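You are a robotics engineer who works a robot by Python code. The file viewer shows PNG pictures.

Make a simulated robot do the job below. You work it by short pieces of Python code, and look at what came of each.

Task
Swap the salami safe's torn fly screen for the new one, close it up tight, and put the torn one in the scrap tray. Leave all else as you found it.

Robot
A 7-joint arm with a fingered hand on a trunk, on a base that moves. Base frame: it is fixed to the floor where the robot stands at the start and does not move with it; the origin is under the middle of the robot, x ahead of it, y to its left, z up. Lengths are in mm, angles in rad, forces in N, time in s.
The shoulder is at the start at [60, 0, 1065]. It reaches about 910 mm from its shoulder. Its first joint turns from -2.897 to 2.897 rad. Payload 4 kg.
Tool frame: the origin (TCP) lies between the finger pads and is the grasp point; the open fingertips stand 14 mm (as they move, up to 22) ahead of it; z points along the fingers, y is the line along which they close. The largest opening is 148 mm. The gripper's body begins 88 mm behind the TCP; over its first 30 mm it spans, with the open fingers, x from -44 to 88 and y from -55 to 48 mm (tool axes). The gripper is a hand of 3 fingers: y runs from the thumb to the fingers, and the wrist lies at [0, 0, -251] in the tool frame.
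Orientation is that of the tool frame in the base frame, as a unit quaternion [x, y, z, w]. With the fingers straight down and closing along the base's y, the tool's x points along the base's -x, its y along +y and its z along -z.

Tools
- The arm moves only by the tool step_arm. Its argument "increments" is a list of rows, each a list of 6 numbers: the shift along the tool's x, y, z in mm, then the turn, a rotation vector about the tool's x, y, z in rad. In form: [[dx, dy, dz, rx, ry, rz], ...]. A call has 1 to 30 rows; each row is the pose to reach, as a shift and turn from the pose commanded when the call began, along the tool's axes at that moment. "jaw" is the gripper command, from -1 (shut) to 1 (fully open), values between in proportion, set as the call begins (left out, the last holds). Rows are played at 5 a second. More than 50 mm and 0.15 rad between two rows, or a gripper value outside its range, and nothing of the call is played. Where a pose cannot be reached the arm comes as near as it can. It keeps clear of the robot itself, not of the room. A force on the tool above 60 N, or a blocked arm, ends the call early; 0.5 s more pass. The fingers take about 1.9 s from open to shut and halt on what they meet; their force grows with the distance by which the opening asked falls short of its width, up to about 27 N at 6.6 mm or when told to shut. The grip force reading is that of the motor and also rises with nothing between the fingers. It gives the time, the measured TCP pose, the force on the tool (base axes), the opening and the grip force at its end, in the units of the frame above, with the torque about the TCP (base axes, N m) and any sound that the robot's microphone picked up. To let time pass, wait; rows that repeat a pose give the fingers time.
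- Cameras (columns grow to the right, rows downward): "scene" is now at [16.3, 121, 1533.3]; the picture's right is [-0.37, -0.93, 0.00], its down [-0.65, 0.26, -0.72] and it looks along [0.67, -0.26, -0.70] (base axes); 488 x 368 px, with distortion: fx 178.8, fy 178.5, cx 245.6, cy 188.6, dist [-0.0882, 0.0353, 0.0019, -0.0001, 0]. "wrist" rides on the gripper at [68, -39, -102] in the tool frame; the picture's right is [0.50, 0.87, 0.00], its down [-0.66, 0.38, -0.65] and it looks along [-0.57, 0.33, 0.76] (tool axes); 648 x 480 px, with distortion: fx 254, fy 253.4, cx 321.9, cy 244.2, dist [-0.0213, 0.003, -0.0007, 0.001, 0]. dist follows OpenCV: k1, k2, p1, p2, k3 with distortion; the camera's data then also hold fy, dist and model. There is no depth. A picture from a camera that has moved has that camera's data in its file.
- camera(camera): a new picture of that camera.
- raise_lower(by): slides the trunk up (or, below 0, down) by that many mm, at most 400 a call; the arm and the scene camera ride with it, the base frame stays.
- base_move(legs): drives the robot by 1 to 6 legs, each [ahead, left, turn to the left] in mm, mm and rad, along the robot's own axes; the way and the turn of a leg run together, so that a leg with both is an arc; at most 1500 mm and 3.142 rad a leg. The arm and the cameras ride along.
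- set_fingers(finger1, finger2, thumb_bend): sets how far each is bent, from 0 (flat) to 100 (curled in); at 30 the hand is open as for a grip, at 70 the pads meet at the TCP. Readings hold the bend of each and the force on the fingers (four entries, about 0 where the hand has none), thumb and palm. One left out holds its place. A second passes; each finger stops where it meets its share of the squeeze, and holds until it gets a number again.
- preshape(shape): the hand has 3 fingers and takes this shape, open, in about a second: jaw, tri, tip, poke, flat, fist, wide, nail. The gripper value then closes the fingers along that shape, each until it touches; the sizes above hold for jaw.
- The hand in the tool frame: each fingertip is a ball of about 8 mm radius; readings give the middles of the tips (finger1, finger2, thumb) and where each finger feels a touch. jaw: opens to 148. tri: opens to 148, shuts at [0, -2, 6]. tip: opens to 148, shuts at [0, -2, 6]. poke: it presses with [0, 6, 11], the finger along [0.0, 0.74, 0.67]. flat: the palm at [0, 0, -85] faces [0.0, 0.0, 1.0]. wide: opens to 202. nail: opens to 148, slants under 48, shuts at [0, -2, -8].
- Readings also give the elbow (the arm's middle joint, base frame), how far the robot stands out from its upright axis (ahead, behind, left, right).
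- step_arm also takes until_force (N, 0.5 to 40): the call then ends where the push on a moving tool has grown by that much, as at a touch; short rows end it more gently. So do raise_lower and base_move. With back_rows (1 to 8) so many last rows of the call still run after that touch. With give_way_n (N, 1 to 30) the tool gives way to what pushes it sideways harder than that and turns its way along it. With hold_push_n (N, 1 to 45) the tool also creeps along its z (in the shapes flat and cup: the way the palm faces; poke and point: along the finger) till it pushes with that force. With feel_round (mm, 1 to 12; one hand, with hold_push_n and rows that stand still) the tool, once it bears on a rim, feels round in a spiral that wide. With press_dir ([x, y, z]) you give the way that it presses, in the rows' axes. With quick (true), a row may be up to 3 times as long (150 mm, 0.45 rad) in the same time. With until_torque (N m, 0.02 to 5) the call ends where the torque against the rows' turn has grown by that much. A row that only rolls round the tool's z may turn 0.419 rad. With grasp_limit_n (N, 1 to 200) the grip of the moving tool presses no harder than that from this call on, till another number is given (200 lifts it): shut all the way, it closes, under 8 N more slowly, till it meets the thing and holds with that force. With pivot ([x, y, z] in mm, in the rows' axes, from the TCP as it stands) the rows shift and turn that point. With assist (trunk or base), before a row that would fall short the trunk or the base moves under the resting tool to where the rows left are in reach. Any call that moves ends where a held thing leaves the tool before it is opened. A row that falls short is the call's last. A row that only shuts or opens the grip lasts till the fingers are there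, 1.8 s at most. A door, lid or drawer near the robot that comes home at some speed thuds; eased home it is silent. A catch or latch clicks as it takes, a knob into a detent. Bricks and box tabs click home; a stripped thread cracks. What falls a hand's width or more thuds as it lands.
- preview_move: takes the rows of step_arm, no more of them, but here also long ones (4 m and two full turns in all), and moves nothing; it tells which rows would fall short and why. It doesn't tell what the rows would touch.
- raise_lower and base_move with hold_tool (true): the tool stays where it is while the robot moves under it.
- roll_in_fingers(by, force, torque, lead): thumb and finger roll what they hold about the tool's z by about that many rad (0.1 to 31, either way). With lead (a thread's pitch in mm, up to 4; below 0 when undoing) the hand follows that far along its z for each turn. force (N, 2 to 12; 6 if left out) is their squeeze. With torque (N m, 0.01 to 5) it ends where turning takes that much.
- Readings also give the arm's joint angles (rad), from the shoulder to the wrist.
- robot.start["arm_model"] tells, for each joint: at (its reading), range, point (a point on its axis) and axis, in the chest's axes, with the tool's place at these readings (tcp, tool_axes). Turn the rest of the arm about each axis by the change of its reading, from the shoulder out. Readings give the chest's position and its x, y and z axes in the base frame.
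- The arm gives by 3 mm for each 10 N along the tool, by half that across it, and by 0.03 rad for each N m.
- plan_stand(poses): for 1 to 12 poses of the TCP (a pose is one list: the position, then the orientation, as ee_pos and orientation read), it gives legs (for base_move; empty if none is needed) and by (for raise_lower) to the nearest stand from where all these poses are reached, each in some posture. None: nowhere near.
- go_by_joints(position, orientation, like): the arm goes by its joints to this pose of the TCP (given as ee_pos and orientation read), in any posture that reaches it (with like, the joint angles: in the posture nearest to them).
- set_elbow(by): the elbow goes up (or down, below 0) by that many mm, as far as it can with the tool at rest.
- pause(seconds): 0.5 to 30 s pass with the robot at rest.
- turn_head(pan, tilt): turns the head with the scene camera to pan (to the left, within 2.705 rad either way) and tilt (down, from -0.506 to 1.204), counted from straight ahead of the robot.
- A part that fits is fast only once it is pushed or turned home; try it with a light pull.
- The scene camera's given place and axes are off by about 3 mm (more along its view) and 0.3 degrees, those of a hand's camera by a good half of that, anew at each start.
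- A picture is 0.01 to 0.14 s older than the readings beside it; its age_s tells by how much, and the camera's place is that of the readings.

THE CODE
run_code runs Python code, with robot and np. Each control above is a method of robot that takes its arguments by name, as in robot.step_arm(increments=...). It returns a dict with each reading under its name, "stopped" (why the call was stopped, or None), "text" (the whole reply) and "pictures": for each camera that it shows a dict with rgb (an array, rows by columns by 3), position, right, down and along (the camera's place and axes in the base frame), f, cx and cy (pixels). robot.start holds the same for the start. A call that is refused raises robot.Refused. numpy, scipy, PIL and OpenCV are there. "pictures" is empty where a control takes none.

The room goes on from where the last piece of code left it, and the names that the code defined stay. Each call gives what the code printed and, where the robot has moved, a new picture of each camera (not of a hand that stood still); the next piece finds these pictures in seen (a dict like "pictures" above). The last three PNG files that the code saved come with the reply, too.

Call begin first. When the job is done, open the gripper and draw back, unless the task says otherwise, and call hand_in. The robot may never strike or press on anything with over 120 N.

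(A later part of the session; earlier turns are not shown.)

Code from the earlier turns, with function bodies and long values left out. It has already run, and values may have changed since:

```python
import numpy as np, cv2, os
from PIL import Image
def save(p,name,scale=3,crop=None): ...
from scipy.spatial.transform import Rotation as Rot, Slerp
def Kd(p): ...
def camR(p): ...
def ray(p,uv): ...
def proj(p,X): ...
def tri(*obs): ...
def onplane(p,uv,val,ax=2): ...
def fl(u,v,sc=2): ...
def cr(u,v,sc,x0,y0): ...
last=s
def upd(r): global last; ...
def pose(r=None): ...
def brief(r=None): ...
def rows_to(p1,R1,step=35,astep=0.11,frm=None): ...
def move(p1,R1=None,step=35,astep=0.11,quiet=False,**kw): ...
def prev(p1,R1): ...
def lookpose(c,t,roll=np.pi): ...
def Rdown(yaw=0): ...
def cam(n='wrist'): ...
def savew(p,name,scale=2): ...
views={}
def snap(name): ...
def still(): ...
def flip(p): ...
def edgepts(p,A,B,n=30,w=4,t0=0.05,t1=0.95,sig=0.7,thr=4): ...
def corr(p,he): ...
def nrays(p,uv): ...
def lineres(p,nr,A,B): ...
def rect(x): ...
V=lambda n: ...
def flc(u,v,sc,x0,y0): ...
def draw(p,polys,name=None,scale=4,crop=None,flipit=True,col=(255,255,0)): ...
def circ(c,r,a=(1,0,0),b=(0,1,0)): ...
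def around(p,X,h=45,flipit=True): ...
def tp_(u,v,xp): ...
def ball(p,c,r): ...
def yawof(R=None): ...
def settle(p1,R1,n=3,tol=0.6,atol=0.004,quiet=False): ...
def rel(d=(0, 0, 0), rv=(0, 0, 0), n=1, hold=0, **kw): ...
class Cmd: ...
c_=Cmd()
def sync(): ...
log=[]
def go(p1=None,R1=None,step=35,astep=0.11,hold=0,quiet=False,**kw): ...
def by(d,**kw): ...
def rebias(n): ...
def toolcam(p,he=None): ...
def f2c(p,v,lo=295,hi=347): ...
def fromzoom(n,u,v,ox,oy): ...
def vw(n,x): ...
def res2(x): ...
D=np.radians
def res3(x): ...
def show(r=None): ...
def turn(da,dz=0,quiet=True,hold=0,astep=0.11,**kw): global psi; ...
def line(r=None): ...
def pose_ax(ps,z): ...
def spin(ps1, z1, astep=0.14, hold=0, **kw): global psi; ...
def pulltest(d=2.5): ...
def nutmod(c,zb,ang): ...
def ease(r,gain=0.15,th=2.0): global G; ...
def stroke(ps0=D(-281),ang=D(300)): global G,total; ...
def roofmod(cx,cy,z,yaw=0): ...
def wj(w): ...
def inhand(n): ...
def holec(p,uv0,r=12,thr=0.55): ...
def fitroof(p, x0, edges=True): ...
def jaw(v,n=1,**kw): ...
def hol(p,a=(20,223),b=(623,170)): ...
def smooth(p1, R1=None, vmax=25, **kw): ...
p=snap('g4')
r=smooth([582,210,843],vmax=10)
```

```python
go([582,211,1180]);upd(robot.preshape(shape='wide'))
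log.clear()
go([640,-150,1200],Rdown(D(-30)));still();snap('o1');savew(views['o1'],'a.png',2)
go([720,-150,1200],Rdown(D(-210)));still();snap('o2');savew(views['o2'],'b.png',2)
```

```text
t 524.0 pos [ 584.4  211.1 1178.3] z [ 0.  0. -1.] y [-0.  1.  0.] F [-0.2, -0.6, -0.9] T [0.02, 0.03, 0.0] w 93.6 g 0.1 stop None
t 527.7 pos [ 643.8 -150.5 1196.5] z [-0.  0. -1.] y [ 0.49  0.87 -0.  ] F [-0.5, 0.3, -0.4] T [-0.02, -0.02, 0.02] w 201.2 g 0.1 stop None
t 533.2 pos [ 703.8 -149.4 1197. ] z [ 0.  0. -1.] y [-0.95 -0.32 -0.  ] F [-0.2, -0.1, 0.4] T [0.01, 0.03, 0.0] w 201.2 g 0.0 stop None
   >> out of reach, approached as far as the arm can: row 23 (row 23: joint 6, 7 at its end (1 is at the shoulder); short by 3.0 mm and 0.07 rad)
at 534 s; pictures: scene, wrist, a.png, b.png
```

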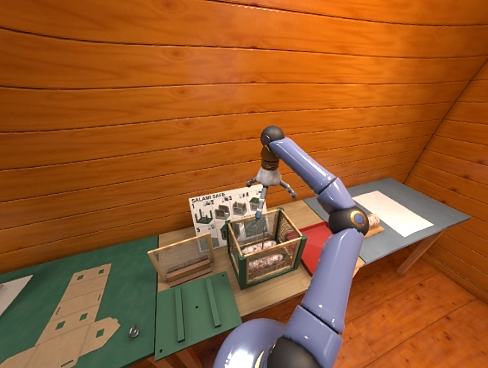

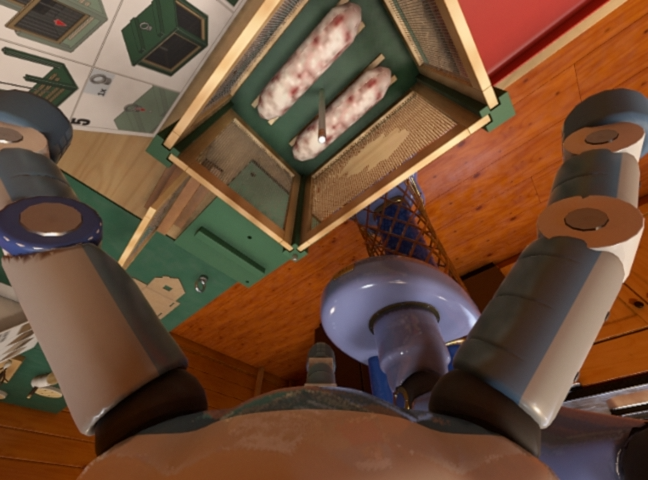

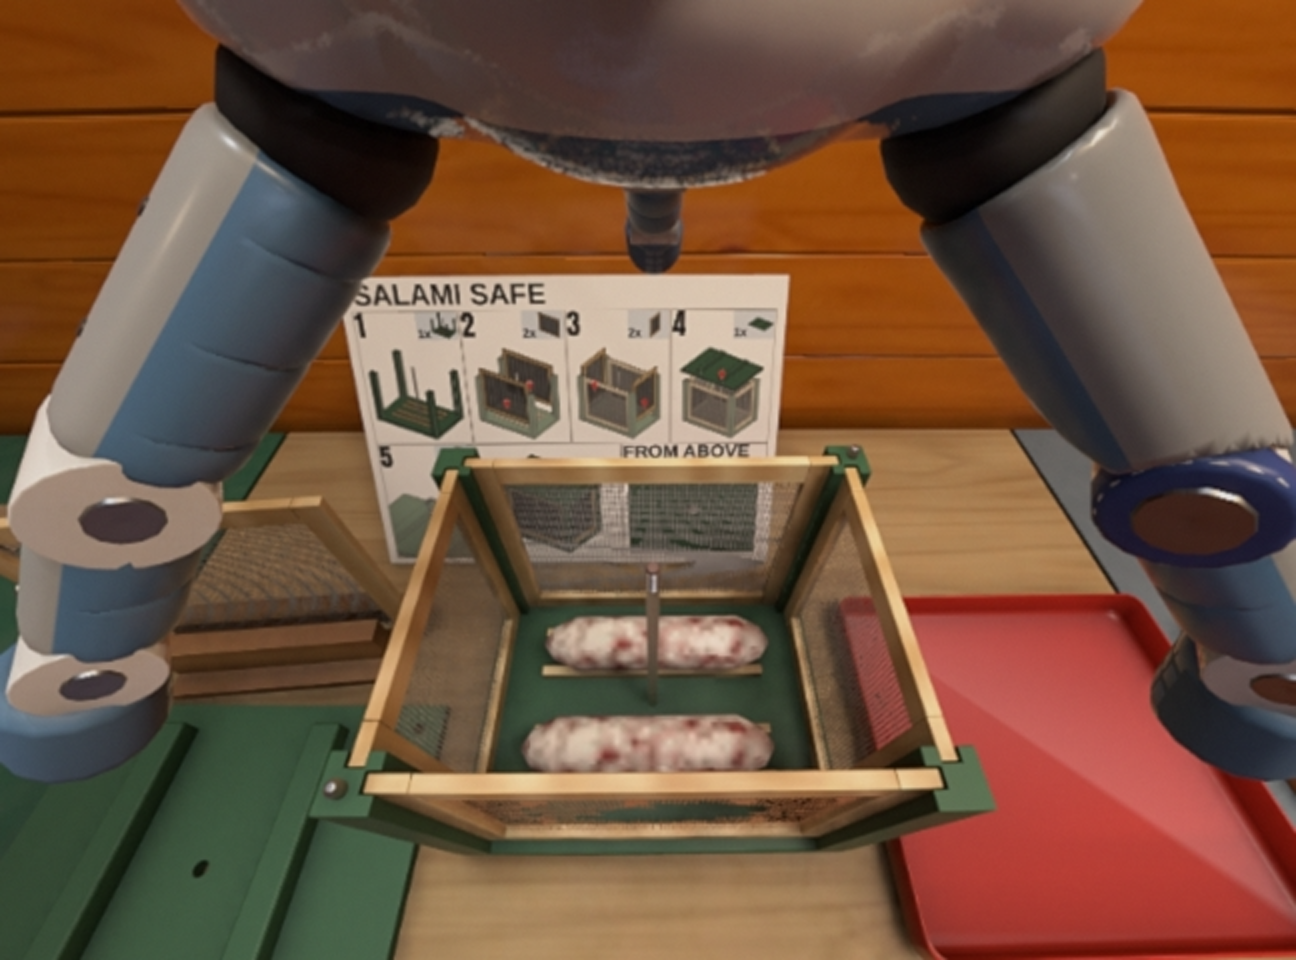

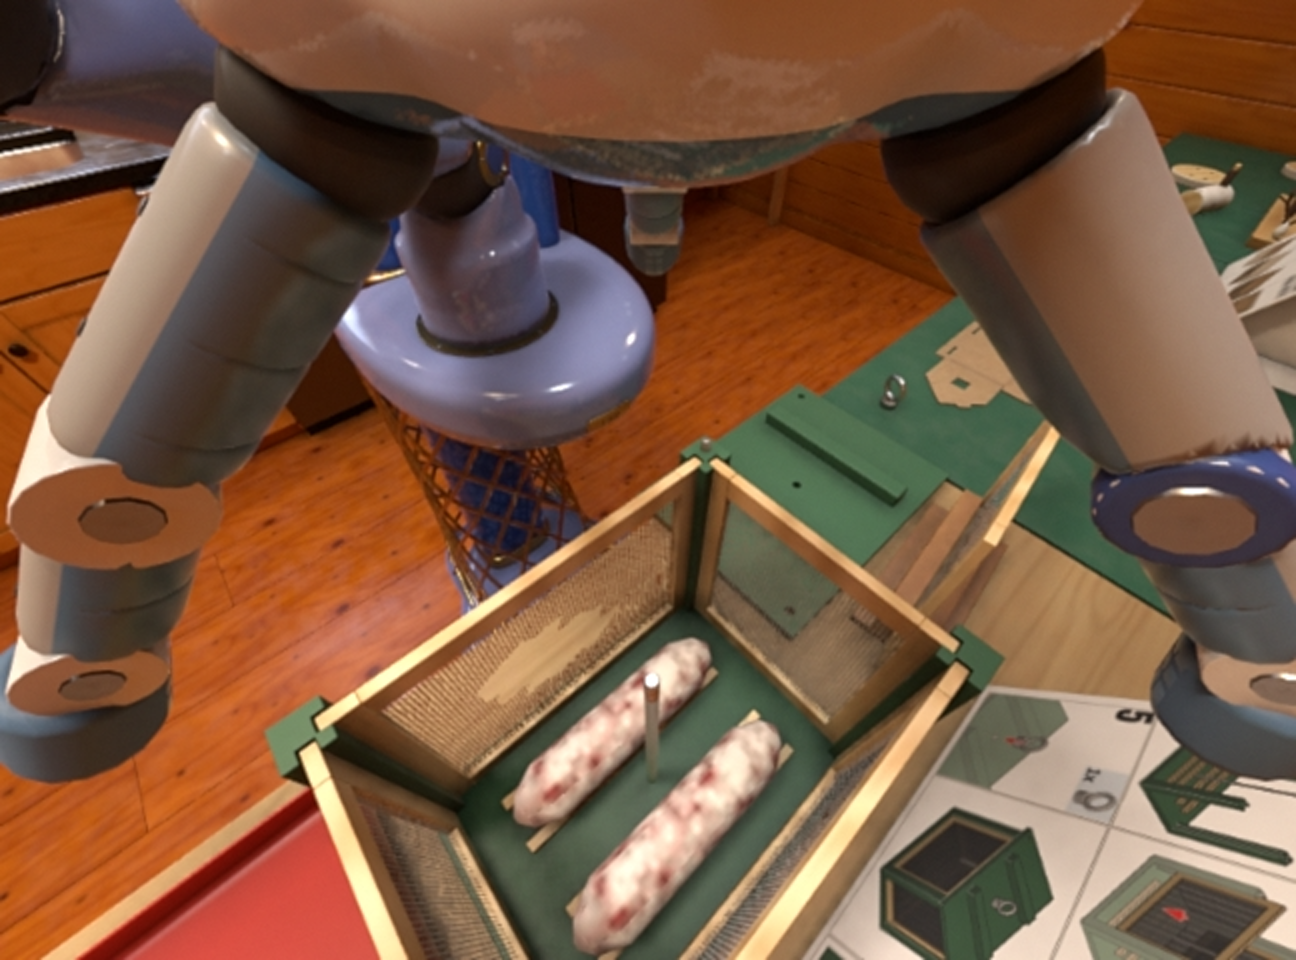

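```python
print(last['joint angles'],last['elbow'],last['stopped']);print([l for l in robot.pause(seconds=0.5)['text'].split('\n') if 'reach' in l])
_step=robot.step_arm
def stepw(**kw):
    r=_step(**kw)
    if 'out of reach' in r['text'] and not r['stopped']:
        r['stopped']=[l for l in r['text'].split('\n') if 'out of reach' in l][0]
    return r
robot.step_arm=stepw
move([680,-150,1200],Rdown(D(30)));move([640,-150,1200],Rdown(D(-30)));still();sync()
print(last['joint angles'],last['elbow'])
r=upd(robot.set_elbow(by=200));brief();print(last['joint angles'],last['elbow'])
```

```text
[1.054, 1.147, 1.953, 1.347, -1.203, 2.007, -3.007] [429.6, -246.3, 1301.0] None
[]
t 537.1 pos [ 678.1 -150.6 1199.8] z [-0.  0. -1.] y [-0.5   0.87  0.  ] F [-0.6, 0.4, 0.6] T [0.03, 0.01, -0.01] w 201.2 g 0.2 stop None
t 539.5 pos [ 640.4 -148.8 1199.6] z [ 0. -0. -1.] y [ 0.5   0.87 -0.  ] F [0.2, -0.2, -0.8] T [0.01, -0.01, 0.04] w 201.2 g 0.0 stop None
[1.41, 0.503, 1.468, 1.595, -0.504, 1.497, -0.97] [313.3, -159.0, 1443.1]
t 541.1 pos [ 641.8 -150.3 1200.1] z [ 0. -0. -1.] y [ 0.49  0.87 -0.  ] F [-0.2, 0.9, -0.8] T [0.01, 0.01, 0.01] w 201.2 g 0.1 stop None
[1.243, 0.288, 1.086, 1.599, -0.26, 1.408, -1.187] [319.2, -96.1, 1466.1]
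at 541 s; pictures: scene, wrist
```

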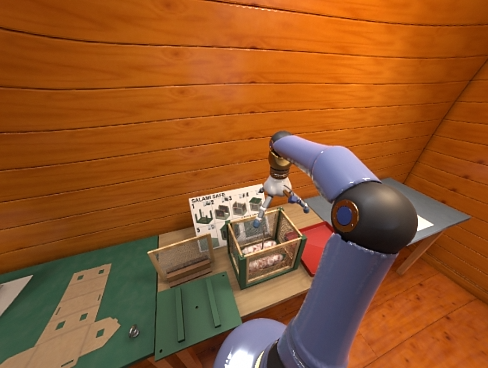

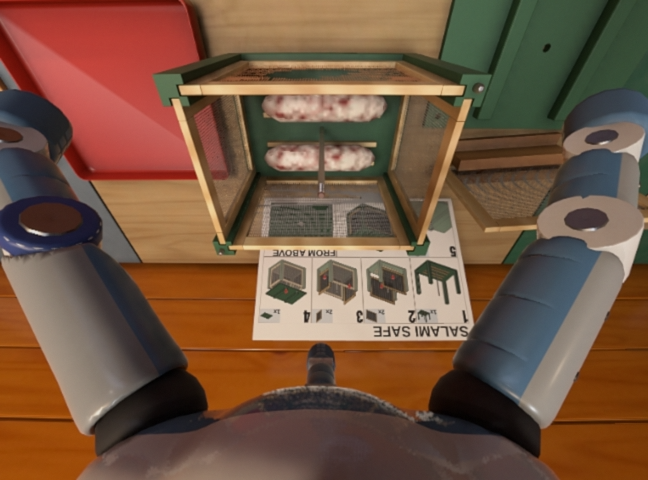

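```python
sync();log.clear()
go([640,-25,1150],Rdown(D(-30)));go([640,-25,1088],hold=1);snap('pl')
go([640,-150,1088],hold=1);snap('pm')
go([640,-275,1088],hold=1);snap('pr');rebias(4)
ims=[draw(V('pl'),[],None,8,around(V('pl'),(610,-22,1043),48)),draw(V('pr'),[],None,8,around(V('pr'),(610,-277,1043),48))]
print(around(V('pl'),(610,-22,1043),48),around(V('pr'),(610,-277,1043),48))
Image.fromarray(np.hstack(ims)).save('a.png');savew(views['pm'],'b.png')
```

```text
t 542.3 pos [ 641.3  -24.9 1152.4] z [ 0. -0. -1.] y [0.5  0.87 0.  ] F [0.3, -0.4, -0.5] T [0.0, -0.01, 0.02] w 201.2 g 0.0 stop None
t 543.2 pos [ 642.   -25.4 1090.4] z [ 0.  0. -1.] y [0.5  0.87 0.  ] F [-0.1, 0.2, -0.2] T [0.02, 0.0, -0.01] w 201.2 g 0.0 stop None
t 544.6 pos [ 639.1 -148.8 1089.8] z [ 0.  0. -1.] y [0.5  0.87 0.  ] F [0.2, 0.6, 0.4] T [0.0, -0.02, 0.0] w 201.2 g 0.0 stop None
t 545.9 pos [ 637.  -276.9 1090.9] z [ 0.  0. -1.] y [0.5  0.87 0.  ] F [-0.9, 0.1, 0.1] T [0.01, 0.01, -0.02] w 201.2 g 0.1 stop None
bias [-0.15 -0.25  2.38] [ 0.05 -0.13  0.2 ]
(270, 300, 366, 396) (277, 290, 373, 386)
at 546 s; pictures: scene, wrist, a.png, b.png
```

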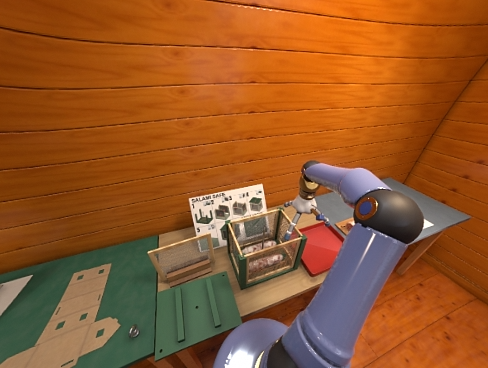

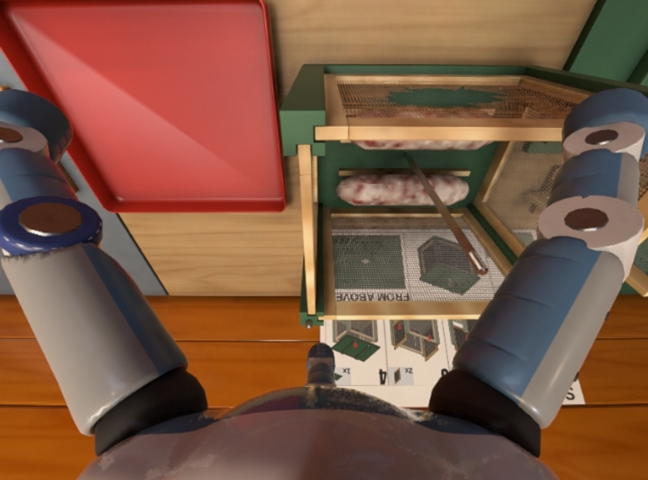

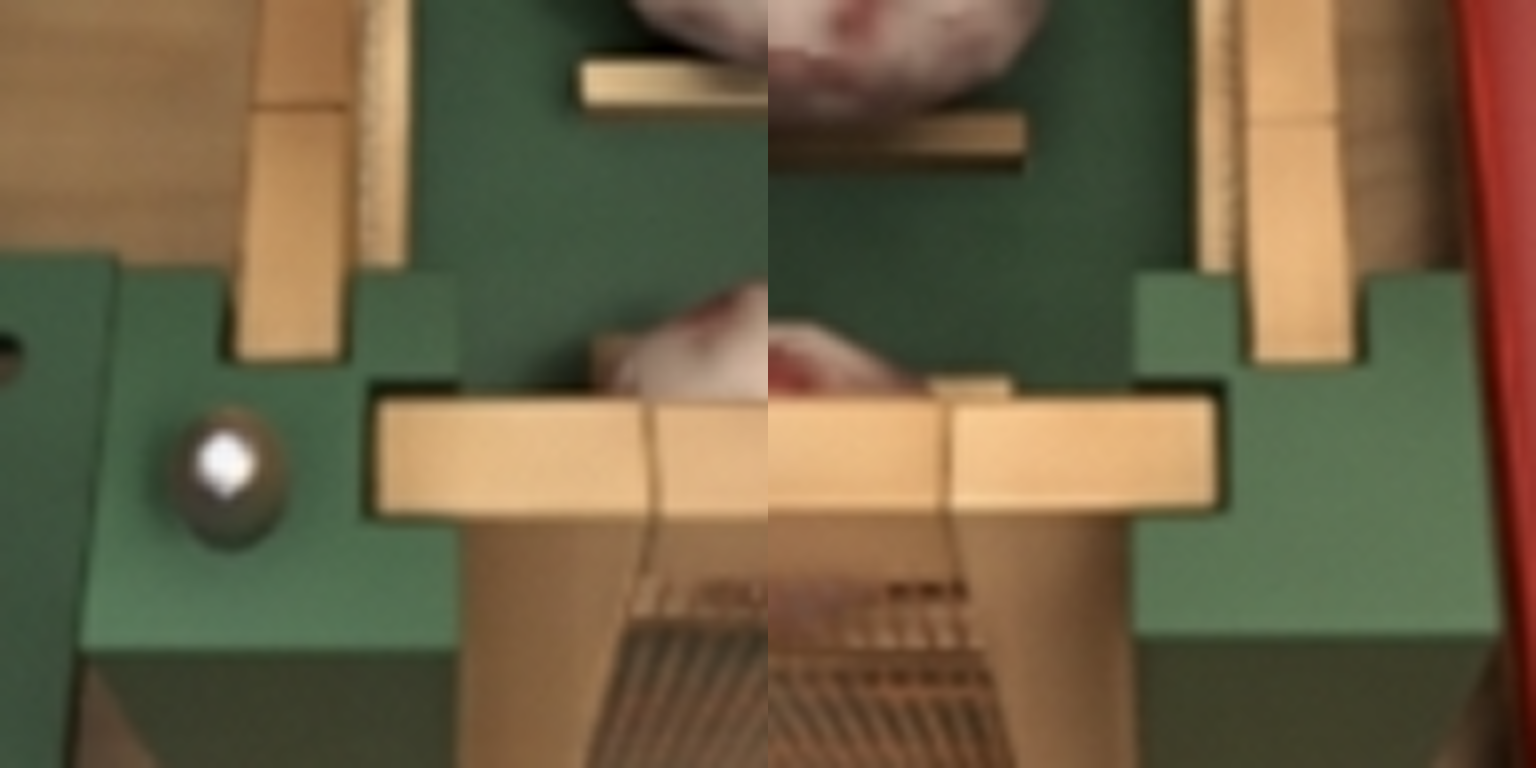

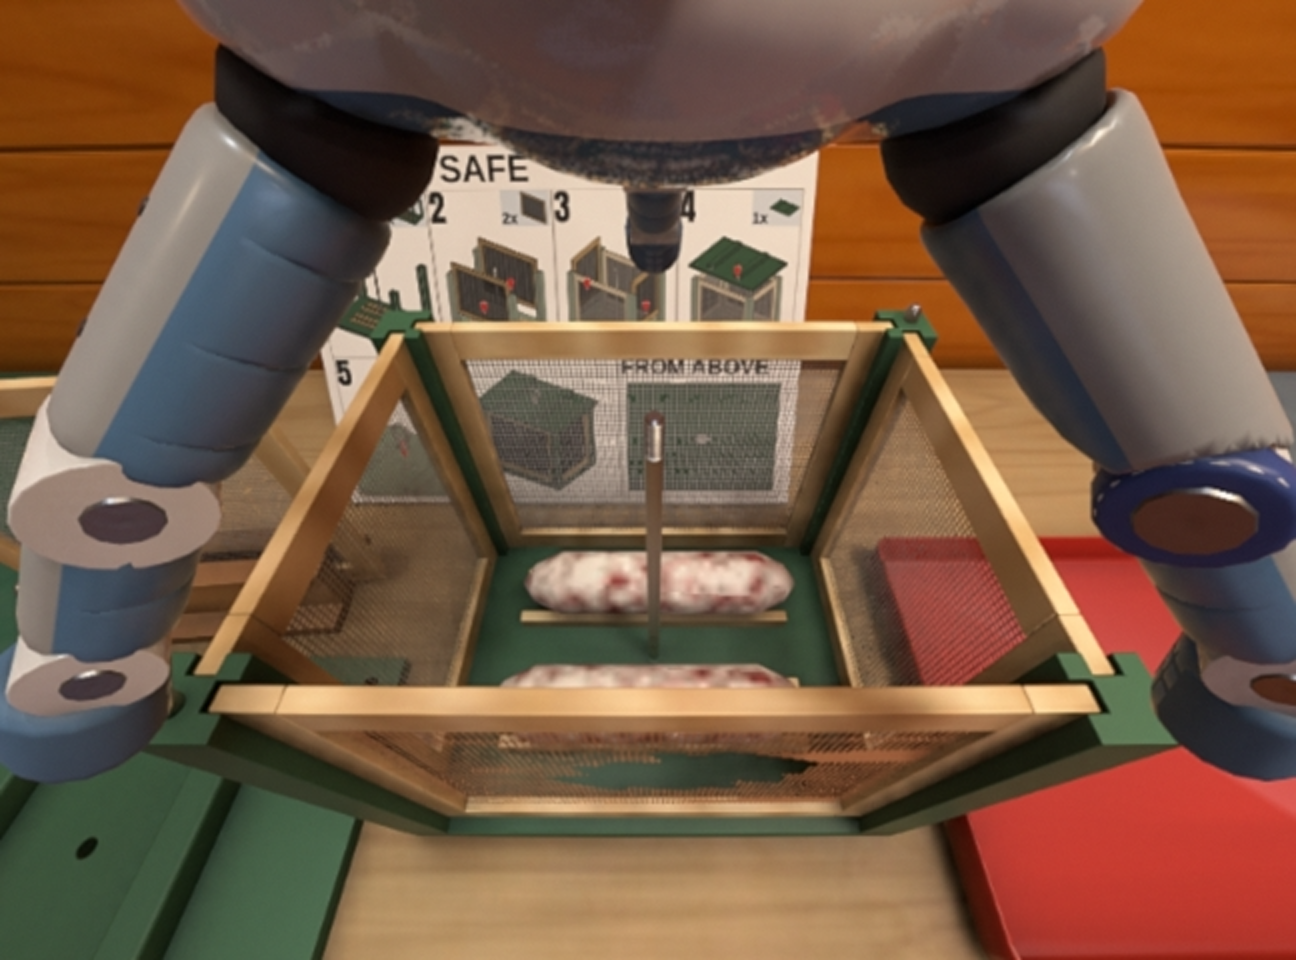

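```python
L=lambda u,v: flc(u,v,8,270,300)
Rr=lambda u,v: flc(u-768,v,8,277,290)
PL,PM,PR=V('pl'),V('pm'),V('pr')
print('Lpost front inner',tri((PL,L(460,648)),(PM,fl(205,746))))
print('Rpost front inner',tri((PR,Rr(1135,635)),(PM,fl(1101,746))))
print('Rpost back inner',tri((PR,Rr(1135,272)),(PM,fl(1059,654))))
print('Lpost back inner',tri((PL,L(460,272)),(PM,fl(253,654))))
print('screen L front',tri((PL,L(376,515)),(PM,fl(211,713))),'R',tri((PR,Rr(1220,512)),(PM,fl(1100,713))))
print('rod tip',tri((PM,fl(654,417)),(PR,(484,272)),(V('o1'),fl(654,569)),(V('o2'),fl(652,681))))
ZP=1043
for nm,uv in dict(FO=(80,650),FI=(460,648),BI=(460,272),gB=(365,380),gF=(362,518),sB=(378,398),sF=(376,515),pin=(230,492)).items(): print('L',nm,onplane(PL,L(*uv),ZP))
for nm,uv in dict(FO=(1505,635),FI=(1135,635),BI=(1135,272),gB=(1228,380),gF=(1232,515),sB=(1215,398),sF=(1220,512)).items(): print('R',nm,onplane(PR,Rr(*uv),ZP))
print('bottom rail top',tri((PM,fl(466,801)),(V('o1'),fl(506,825))), 'base FL',tri((PM,fl(445,818)),(V('o1'),fl(491,841))))
for uv in [(360,716),(650,716),(650,731),(650,801),(650,813),(650,817)]: print(uv,onplane(PM,fl(*uv),604.5,0))
```

```text
Lpost front inner (array([ 593.23,  -26.85, 1041.21]), array([0.88, 0.88]))
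Rpost front inner (array([ 593.97, -275.19, 1038.29]), array([0.66, 0.66]))
Rpost back inner (array([ 619.12, -274.97, 1040.47]), array([0.56, 0.56]))
Lpost back inner (array([ 618.67,  -26.86, 1040.86]), array([0.54, 0.54]))
screen L front (array([ 602.45,  -20.92, 1037.84]), array([0.69, 0.69])) R (array([ 602.88, -281.31, 1036.49]), array([0.43, 0.43]))
rod tip (array([ 701.82, -150.45, 1061.51]), array([0.31, 1.11, 0.83, 0.84]))
L FO [ 593.57   -1.84 1043.  ]
L FI [ 593.78  -26.86 1043.  ]
L BI [ 618.48  -26.87 1043.  ]
L gB [ 610.8  -20.1 1043. ]
L gF [ 601.7   -20.17 1043.  ]
L sB [ 609.57  -21.06 1043.  ]
L sF [ 601.89  -21.12 1043.  ]
L pin [ 603.33  -11.02 1043.  ]
R FO [ 593.55 -300.35 1043.  ]
R FI [ 593.58 -275.27 1043.  ]
R BI [ 618.73 -275.01 1043.  ]
R gB [ 610.66 -281.9  1043.  ]
R gF [ 601.3 -282.  1043. ]
R sB [ 609.37 -280.93 1043.  ]
R sF [ 601.5  -281.16 1043.  ]
bottom rail top (array([608.41, -36.99, 832.09]), array([0.76, 0.76])) base FL (array([597.45, -32.06, 849.08]), array([0.34, 0.34]))
(360, 716) [ 604.5   -58.93 1026.2 ]
(650, 716) [ 604.5  -148.92 1028.25]
(650, 731) [ 604.5  -148.86 1010.69]
(650, 801) [ 604.5  -148.32  860.86]
(650, 813) [ 604.5  -148.15  811.88]
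(650, 817) [ 604.5  -148.08  792.53]
at 546 s; pictures: none, as the robot has not moved
```

```python
go([640,-275,1170]);go([560,-480,1120],hold=1);snap('tr1');savew(views['tr1'],'a.png')
go([490,-480,1000],hold=1);snap('tr2');savew(views['tr2'],'b.png');print(last['joint angles'],last['elbow'])
```

```text
t 546.9 pos [ 638.6 -275.7 1169.9] z [ 0. -0. -1.] y [0.5  0.87 0.  ] F [0.1, -0.4, -0.2] T [-0.02, 0.03, 0.05] w 201.2 g 0.0 stop None
t 548.9 pos [ 558.1 -480.4 1118.4] z [ 0.  0. -1.] y [0.5  0.87 0.  ] F [0.8, 0.0, 0.8] T [0.03, -0.03, -0.02] w 201.2 g 0.2 stop None
t 550.1 pos [ 489.7 -477.1  998.9] z [ 0.    0.01 -1.  ] y [0.49 0.87 0.01] F [-0.4, -0.6, -0.3] T [0.0, 0.02, 0.01] w 201.2 g 0.1 stop None
[1.592, 0.81, 0.775, 1.452, -0.593, 1.122, -1.768] [272.4, -261.7, 1363.8]
at 550 s; pictures: scene, wrist, a.png, b.png
```

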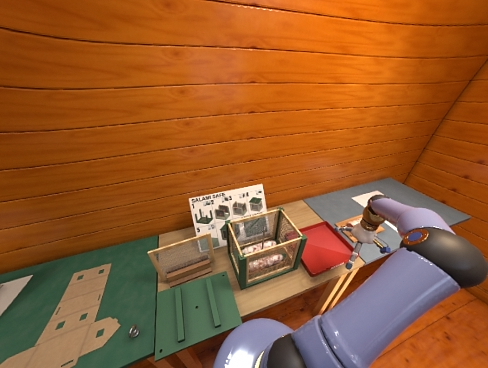

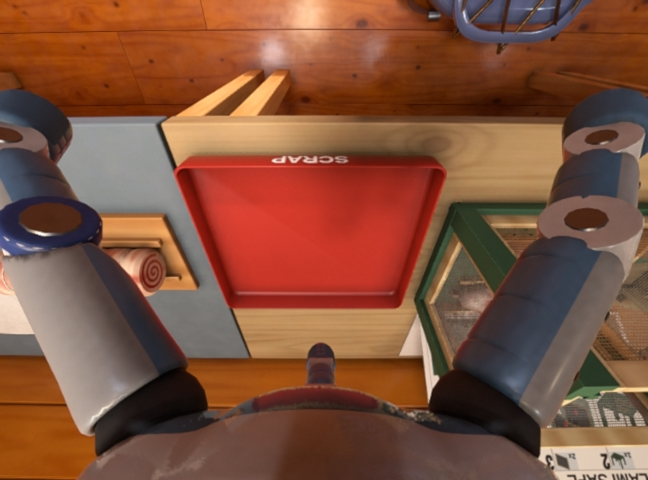

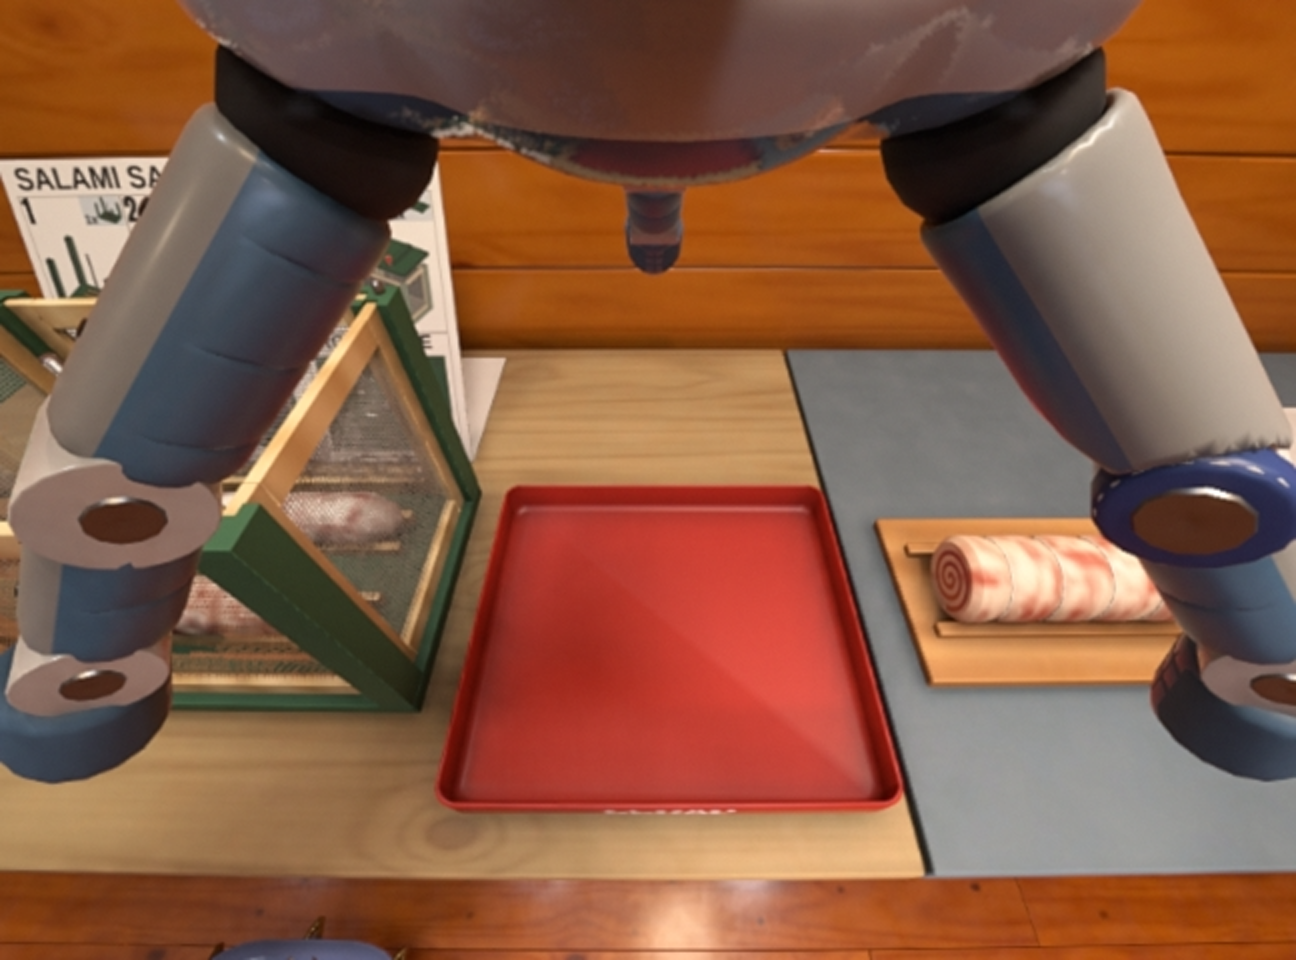

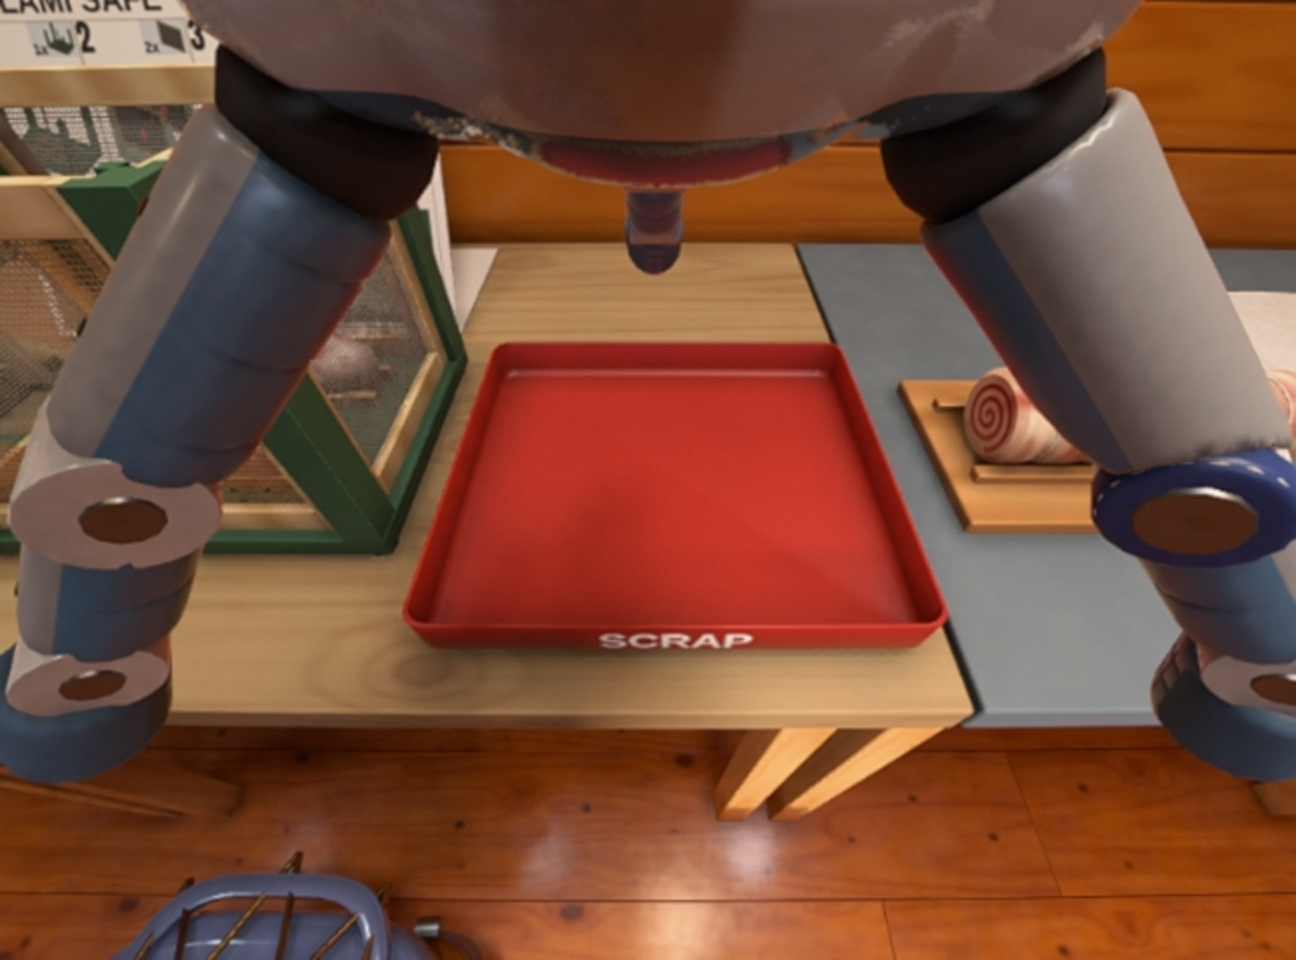

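```python
A,B=V('tr1'),V('tr2')
print('rim FL',tri((A,fl(441,799)),(B,fl(406,616))),'FR',tri((A,fl(899,797)),(B,fl(944,618))))
print('rim BL',tri((A,fl(509,489)),(B,fl(497,346))),'BR',tri((A,fl(818,489)),(B,fl(836,346))))
print('floor back',tri((A,fl(660,510)),(B,fl(668,374))),'rim back',tri((A,fl(660,487)),(B,fl(668,343))),'rim front',tri((A,fl(670,803)),(B,fl(675,626))))
print('table FR',tri((A,fl(926,876)),(B,fl(972,711))))
def Rtilt(a,ps=D(-30)):   # a = swing of the fingers from straight down toward +x
    return Rot.from_rotvec([0,-a,0]).as_matrix()@Rdown(ps)
def prevpath(poses):
    p0,R0=c_.p,c_.R
    rows=[list(map(float,np.r_[R0.T@(np.array(p)-p0),Rot.from_matrix(R0.T@R).as_rotvec()])) for p,R in poses]
    print(robot.preview_move(increments=rows)['text'])
XB=815
prevpath([((XB-215*np.sin(D(a)),-485,805+215*np.cos(D(a))),Rtilt(D(min(a,a*0.87)))) for a in (10,20,30,40,50,60,70,80)])
```

```text
rim FL (array([ 528.99, -346.42,  848.52]), array([1.07, 1.07])) FR (array([ 531.81, -638.43,  839.48]), array([0.39, 0.39]))
rim BL (array([ 790.32, -338.9 ,  835.13]), array([0.64, 0.64])) BR (array([ 789.53, -640.8 ,  836.07]), array([0.8, 0.8]))
floor back (array([ 784.35, -489.32,  808.49]), array([1.76, 1.76])) rim back (array([ 789.89, -488.89,  838.56]), array([1.59, 1.59])) rim front (array([ 529.74, -490.39,  834.57]), array([0.98, 0.98]))
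table FR (array([ 493.02, -657.2 ,  802.45]), array([1.16, 1.16]))
would fall short: row 1, 2 (row 1: the arm is stretched; short by 53.0 mm and 0.017 rad; another posture of the arm reaches the last pose; with assist the robot looks for a place from which the rows are in reach)
fingertips at the last pose, as now bent (base frame): [[573.0, -389.0, 795.0], [629.0, -484.0, 949.0], [569.0, -578.0, 795.0]]
at 550 s; pictures: scene, wrist
```

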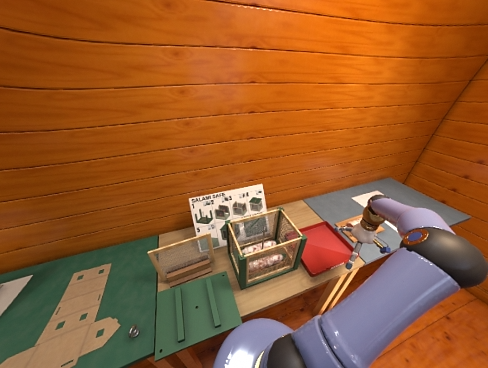

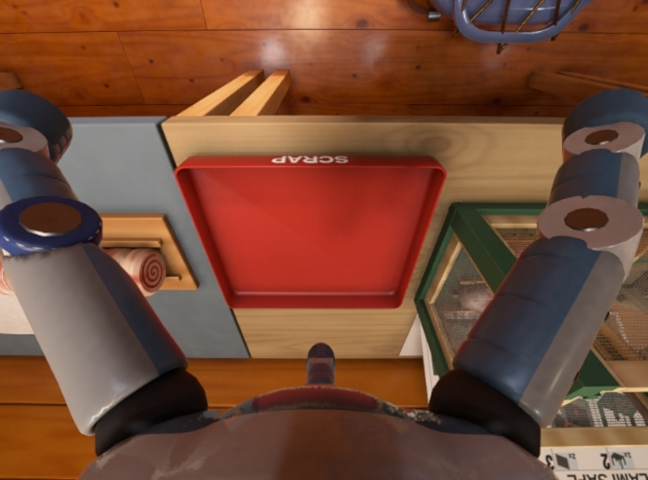

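```python
upd(robot.preshape(shape='jaw'));jaw(wj(60),2)
go([520,-450,1150]);log.clear();go([602,-151,1120],Rdown(D(-30)))
for k in range(5): by([0,0,-12],quiet=True)
rebias(5);go([602,-151,1055],Rdown(D(-30)),hold=1);snap('s0')
def scrmod(c,R=np.eye(3),H=225):
    # c: middle of the top edge; local x = thickness, y = along the rail, z = up
    f=lambda P:np.array(P,float)@R.T+c
    return [f([(-4,130,0),(-4,-130,0),(4,-130,0),(4,130,0),(-4,130,0)]),f([(-4,130,0),(-4,130,-H),(-4,-130,-H),(-4,-130,0)]),f([(-4,110,-20),(-4,110,20-H),(-4,-110,20-H),(-4,-110,-20),(-4,110,-20)])]
draw(V('s0'),scrmod(np.array([605.6,-151,1040])),'a.png',2)
```

```text
t 554.6 pos [ 519.1 -449.  1149.8] z [ 0.  0. -1.] y [0.5  0.87 0.  ] F [-0.6, -1.3, 1.0] T [0.03, -0.01, 0.0] w 59.7 g 0.0 stop None
t 556.9 pos [ 601.8 -149.6 1117.7] z [-0. -0. -1.] y [ 0.5   0.86 -0.  ] F [0.7, -0.6, 0.3] T [0.01, 0.03, -0.02] w 59.7 g 0.2 stop None
bias [ 0.88  0.12 -2.16] [ 0.22 -0.06 -0.13]
t 560.5 pos [ 601.6 -149.9 1056. ] z [-0.   -0.01 -1.  ] y [ 0.5   0.86 -0.01] F [-0.2, 0.2, 0.2] T [0.0, 0.02, 0.03] w 59.7 g 0.1 stop None
at 561 s; pictures: scene, wrist, a.png
```

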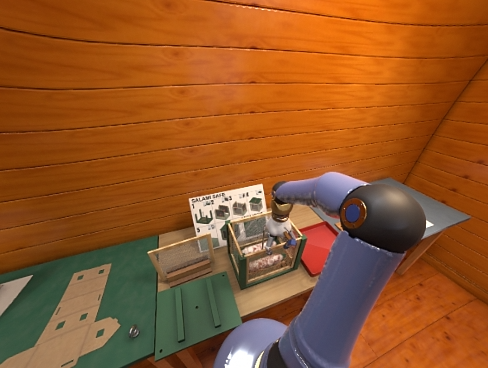

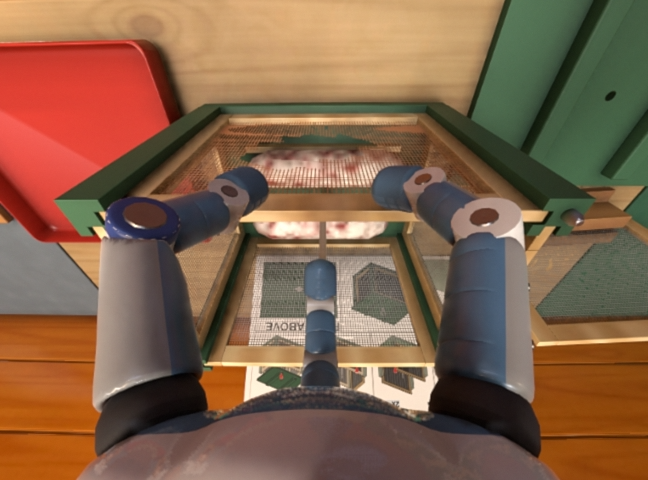

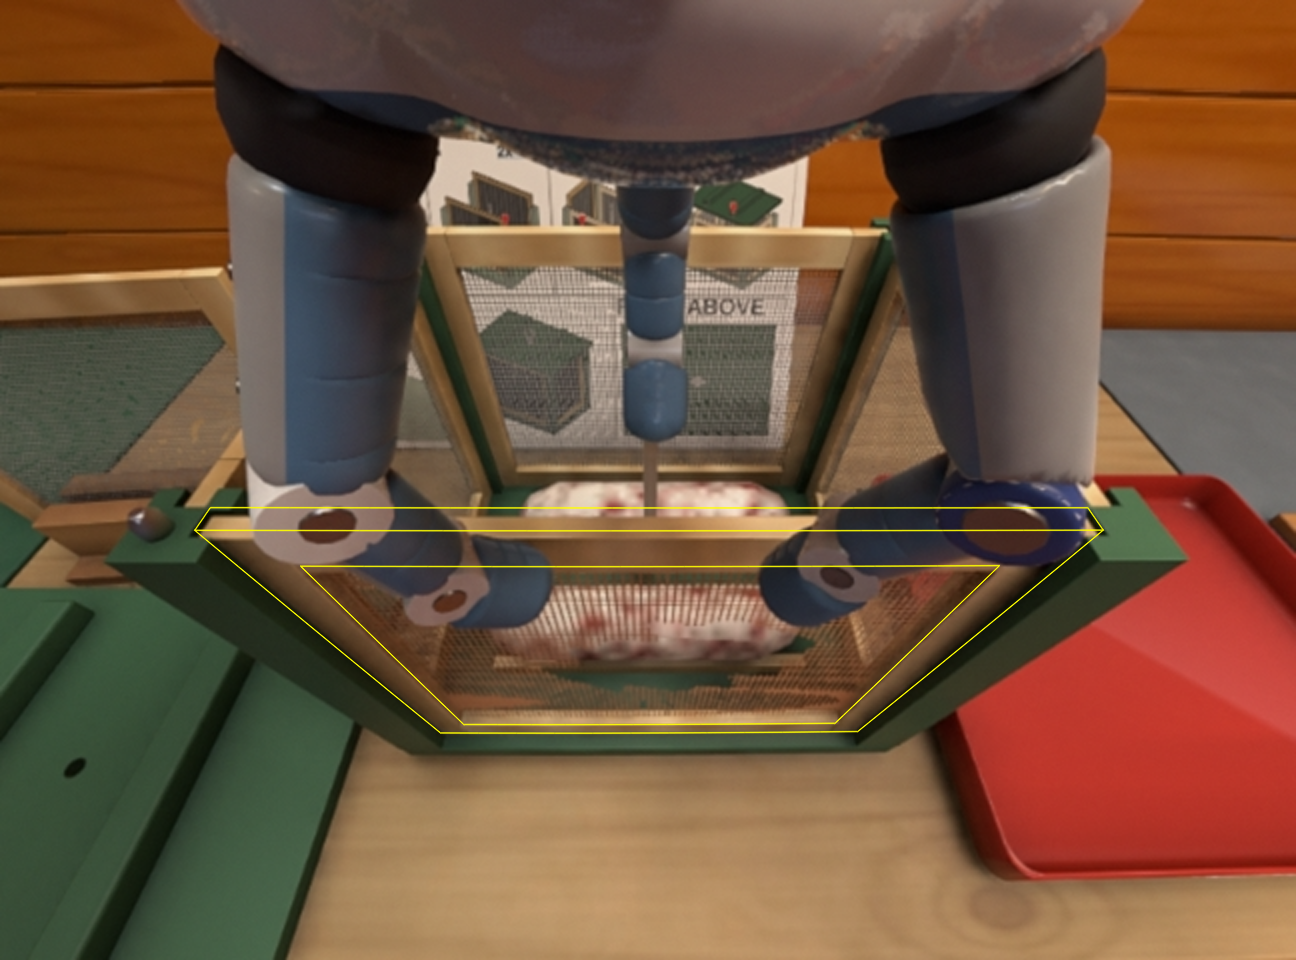

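```python
go([602,-151,1032],step=6,hold=1);line()
jaw(-1,3,grasp_limit_n=6);still();line();show()
F=np.array(last['wrist_force'])
by([F[0]*0.3,0,0],quiet=True)
jaw(-1,2,grasp_limit_n=20);still();line();show();snap('s1')
```

```text
t 561.6 pos [ 602.  -150.4 1032.4] z [-0.   -0.01 -1.  ] y [ 0.5   0.86 -0.01] F [-0.1, 0.7, 0.6] T [0.01, 0.01, -0.03] w 59.7 g 0.1 stop None
psi 0.0 meas -30.1 cz 1032.0 [602.0, -150.4, 1032.4] F [-0.1, 0.7, 0.6] T [0.01, 0.01, -0.03] w 59.7 [0.0, 0.1, 0.0] None {}
psi 0.0 meas -30.3 cz 1032.0 [601.6, -150.3, 1032.8] F [0.4, -0.8, 0.2] T [-0.02, -0.01, 0.0] w 5.2 [3.7, 5.6, 4.2] None {}
    {'finger forces': [3.7, 5.6, 0.0, 0.0, 4.2, 0.1], 'fingertips': [[6.7, 2.3, 4.8], [-13.1, 7.2, 5.8], [-0.2, -9.6, 5.8]], 'touch': [[1.8, 2.8, 5.1], [-9.2, 4.6, 5.7], [-3.0, -5.8, 5.7]]}
psi 0.0 meas -30.3 cz 1032.0 [601.6, -150.5, 1032.2] F [-2.7, 0.3, 0.2] T [0.01, -0.03, -0.04] w 6.1 [18.1, 19.7, 19.1] None {}
    {'finger forces': [18.1, 19.7, 0.0, 0.0, 19.1, 0.0], 'fingertips': [[6.3, 1.5, 4.7], [-12.0, 7.2, 5.9], [0.4, -7.9, 3.8]], 'touch': [[1.1, 1.7, 3.8], [-8.1, 4.7, 5.8], [-2.2, -4.0, 4.3]]}
at 567 s; pictures: scene, wrist
```

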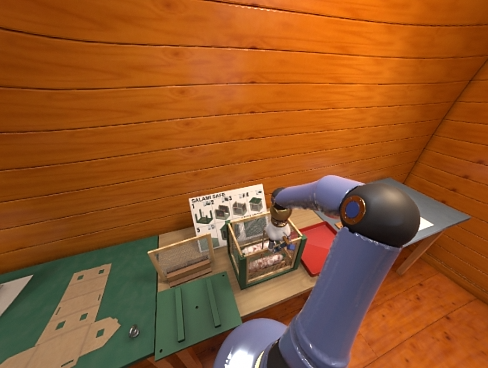

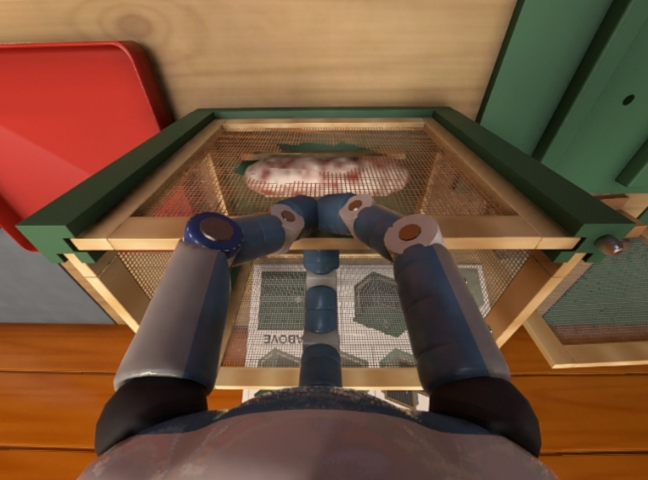

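```python
by([-0.7,0,0],quiet=True)
for k,dz in enumerate([3,4,8,15,20,25,25,25,25,25,15]):
    r=by([0,0,dz],step=6,quiet=True,hold=1);line()
    F=np.array(r['wrist_force'])
    if r['stopped'] or np.linalg.norm(F)>9: break
    if np.linalg.norm(F[:2])>1.3: by(np.r_[F[:2]*0.25,0],quiet=True)
show();snap('s2');savew(views['s2'],'a.png')
```

```text
psi 0.0 meas -30.3 cz 1035.0 [601.0, -150.2, 1036.4] F [0.1, -0.3, -0.9] T [-0.01, -0.02, -0.02] w 6.9 [14.8, 17.3, 13.2] None {}
psi 0.0 meas -30.3 cz 1039.0 [600.1, -150.9, 1039.3] F [-0.8, -0.7, -0.4] T [0.04, -0.03, -0.03] w 5.7 [14.7, 17.1, 13.8] None {}
psi 0.0 meas -30.3 cz 1047.0 [600.0, -149.4, 1048.2] F [0.5, -3.3, -1.1] T [-0.04, -0.02, -0.04] w 5.6 [19.9, 21.1, 16.8] None {}
psi 0.0 meas -30.3 cz 1062.0 [600.0, -151.1, 1061.5] F [-0.4, -0.5, -1.6] T [0.05, -0.03, 0.01] w 5.4 [20.9, 22.3, 17.3] None {}
psi 0.0 meas -30.3 cz 1082.0 [601.3, -150.3, 1084.0] F [-0.5, -0.5, -1.1] T [-0.01, -0.01, -0.04] w 5.5 [21.6, 22.6, 17.0] None {}
psi 0.0 meas -30.3 cz 1107.0 [600.4, -151.2, 1108.4] F [-0.2, -0.3, 0.4] T [0.01, 0.02, -0.02] w 4.8 [22.1, 23.5, 17.4] None {}
psi 0.0 meas -30.3 cz 1132.0 [601.5, -151.0, 1132.6] F [1.1, 0.3, -0.5] T [0.0, 0.01, 0.01] w 4.8 [22.5, 23.8, 17.5] None {}
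psi 0.0 meas -30.1 cz 1157.0 [600.7, -150.8, 1157.1] F [0.4, 0.7, -0.8] T [0.0, -0.01, -0.01] w 4.9 [22.5, 23.9, 17.8] None {}
psi 0.0 meas -30.3 cz 1182.0 [602.7, -150.4, 1183.4] F [0.1, -0.1, -0.5] T [0.02, 0.01, -0.02] w 5.9 [22.9, 24.3, 16.8] None {}
psi 0.0 meas -30.3 cz 1207.0 [601.3, -150.6, 1208.7] F [0.4, -0.9, -1.7] T [-0.01, -0.02, 0.01] w 5.9 [22.8, 24.5, 16.8] None {}
psi 0.0 meas -30.3 cz 1222.0 [601.0, -151.0, 1222.2] F [0.8, -0.1, -0.7] T [-0.01, 0.03, -0.02] w 4.8 [22.6, 24.6, 17.4] None {}
    {'finger forces': [22.6, 24.6, 0.0, 0.0, 17.4, 0.0], 'fingertips': [[5.1, 3.3, 5.1], [-12.5, 8.1, 6.0], [-0.2, -7.5, 3.7]], 'touch': [[2.5, 4.2, 6.5], [-7.1, 6.0, 6.2], [-0.1, -2.9, 5.3]]}
at 580 s; pictures: scene, wrist, a.png
```

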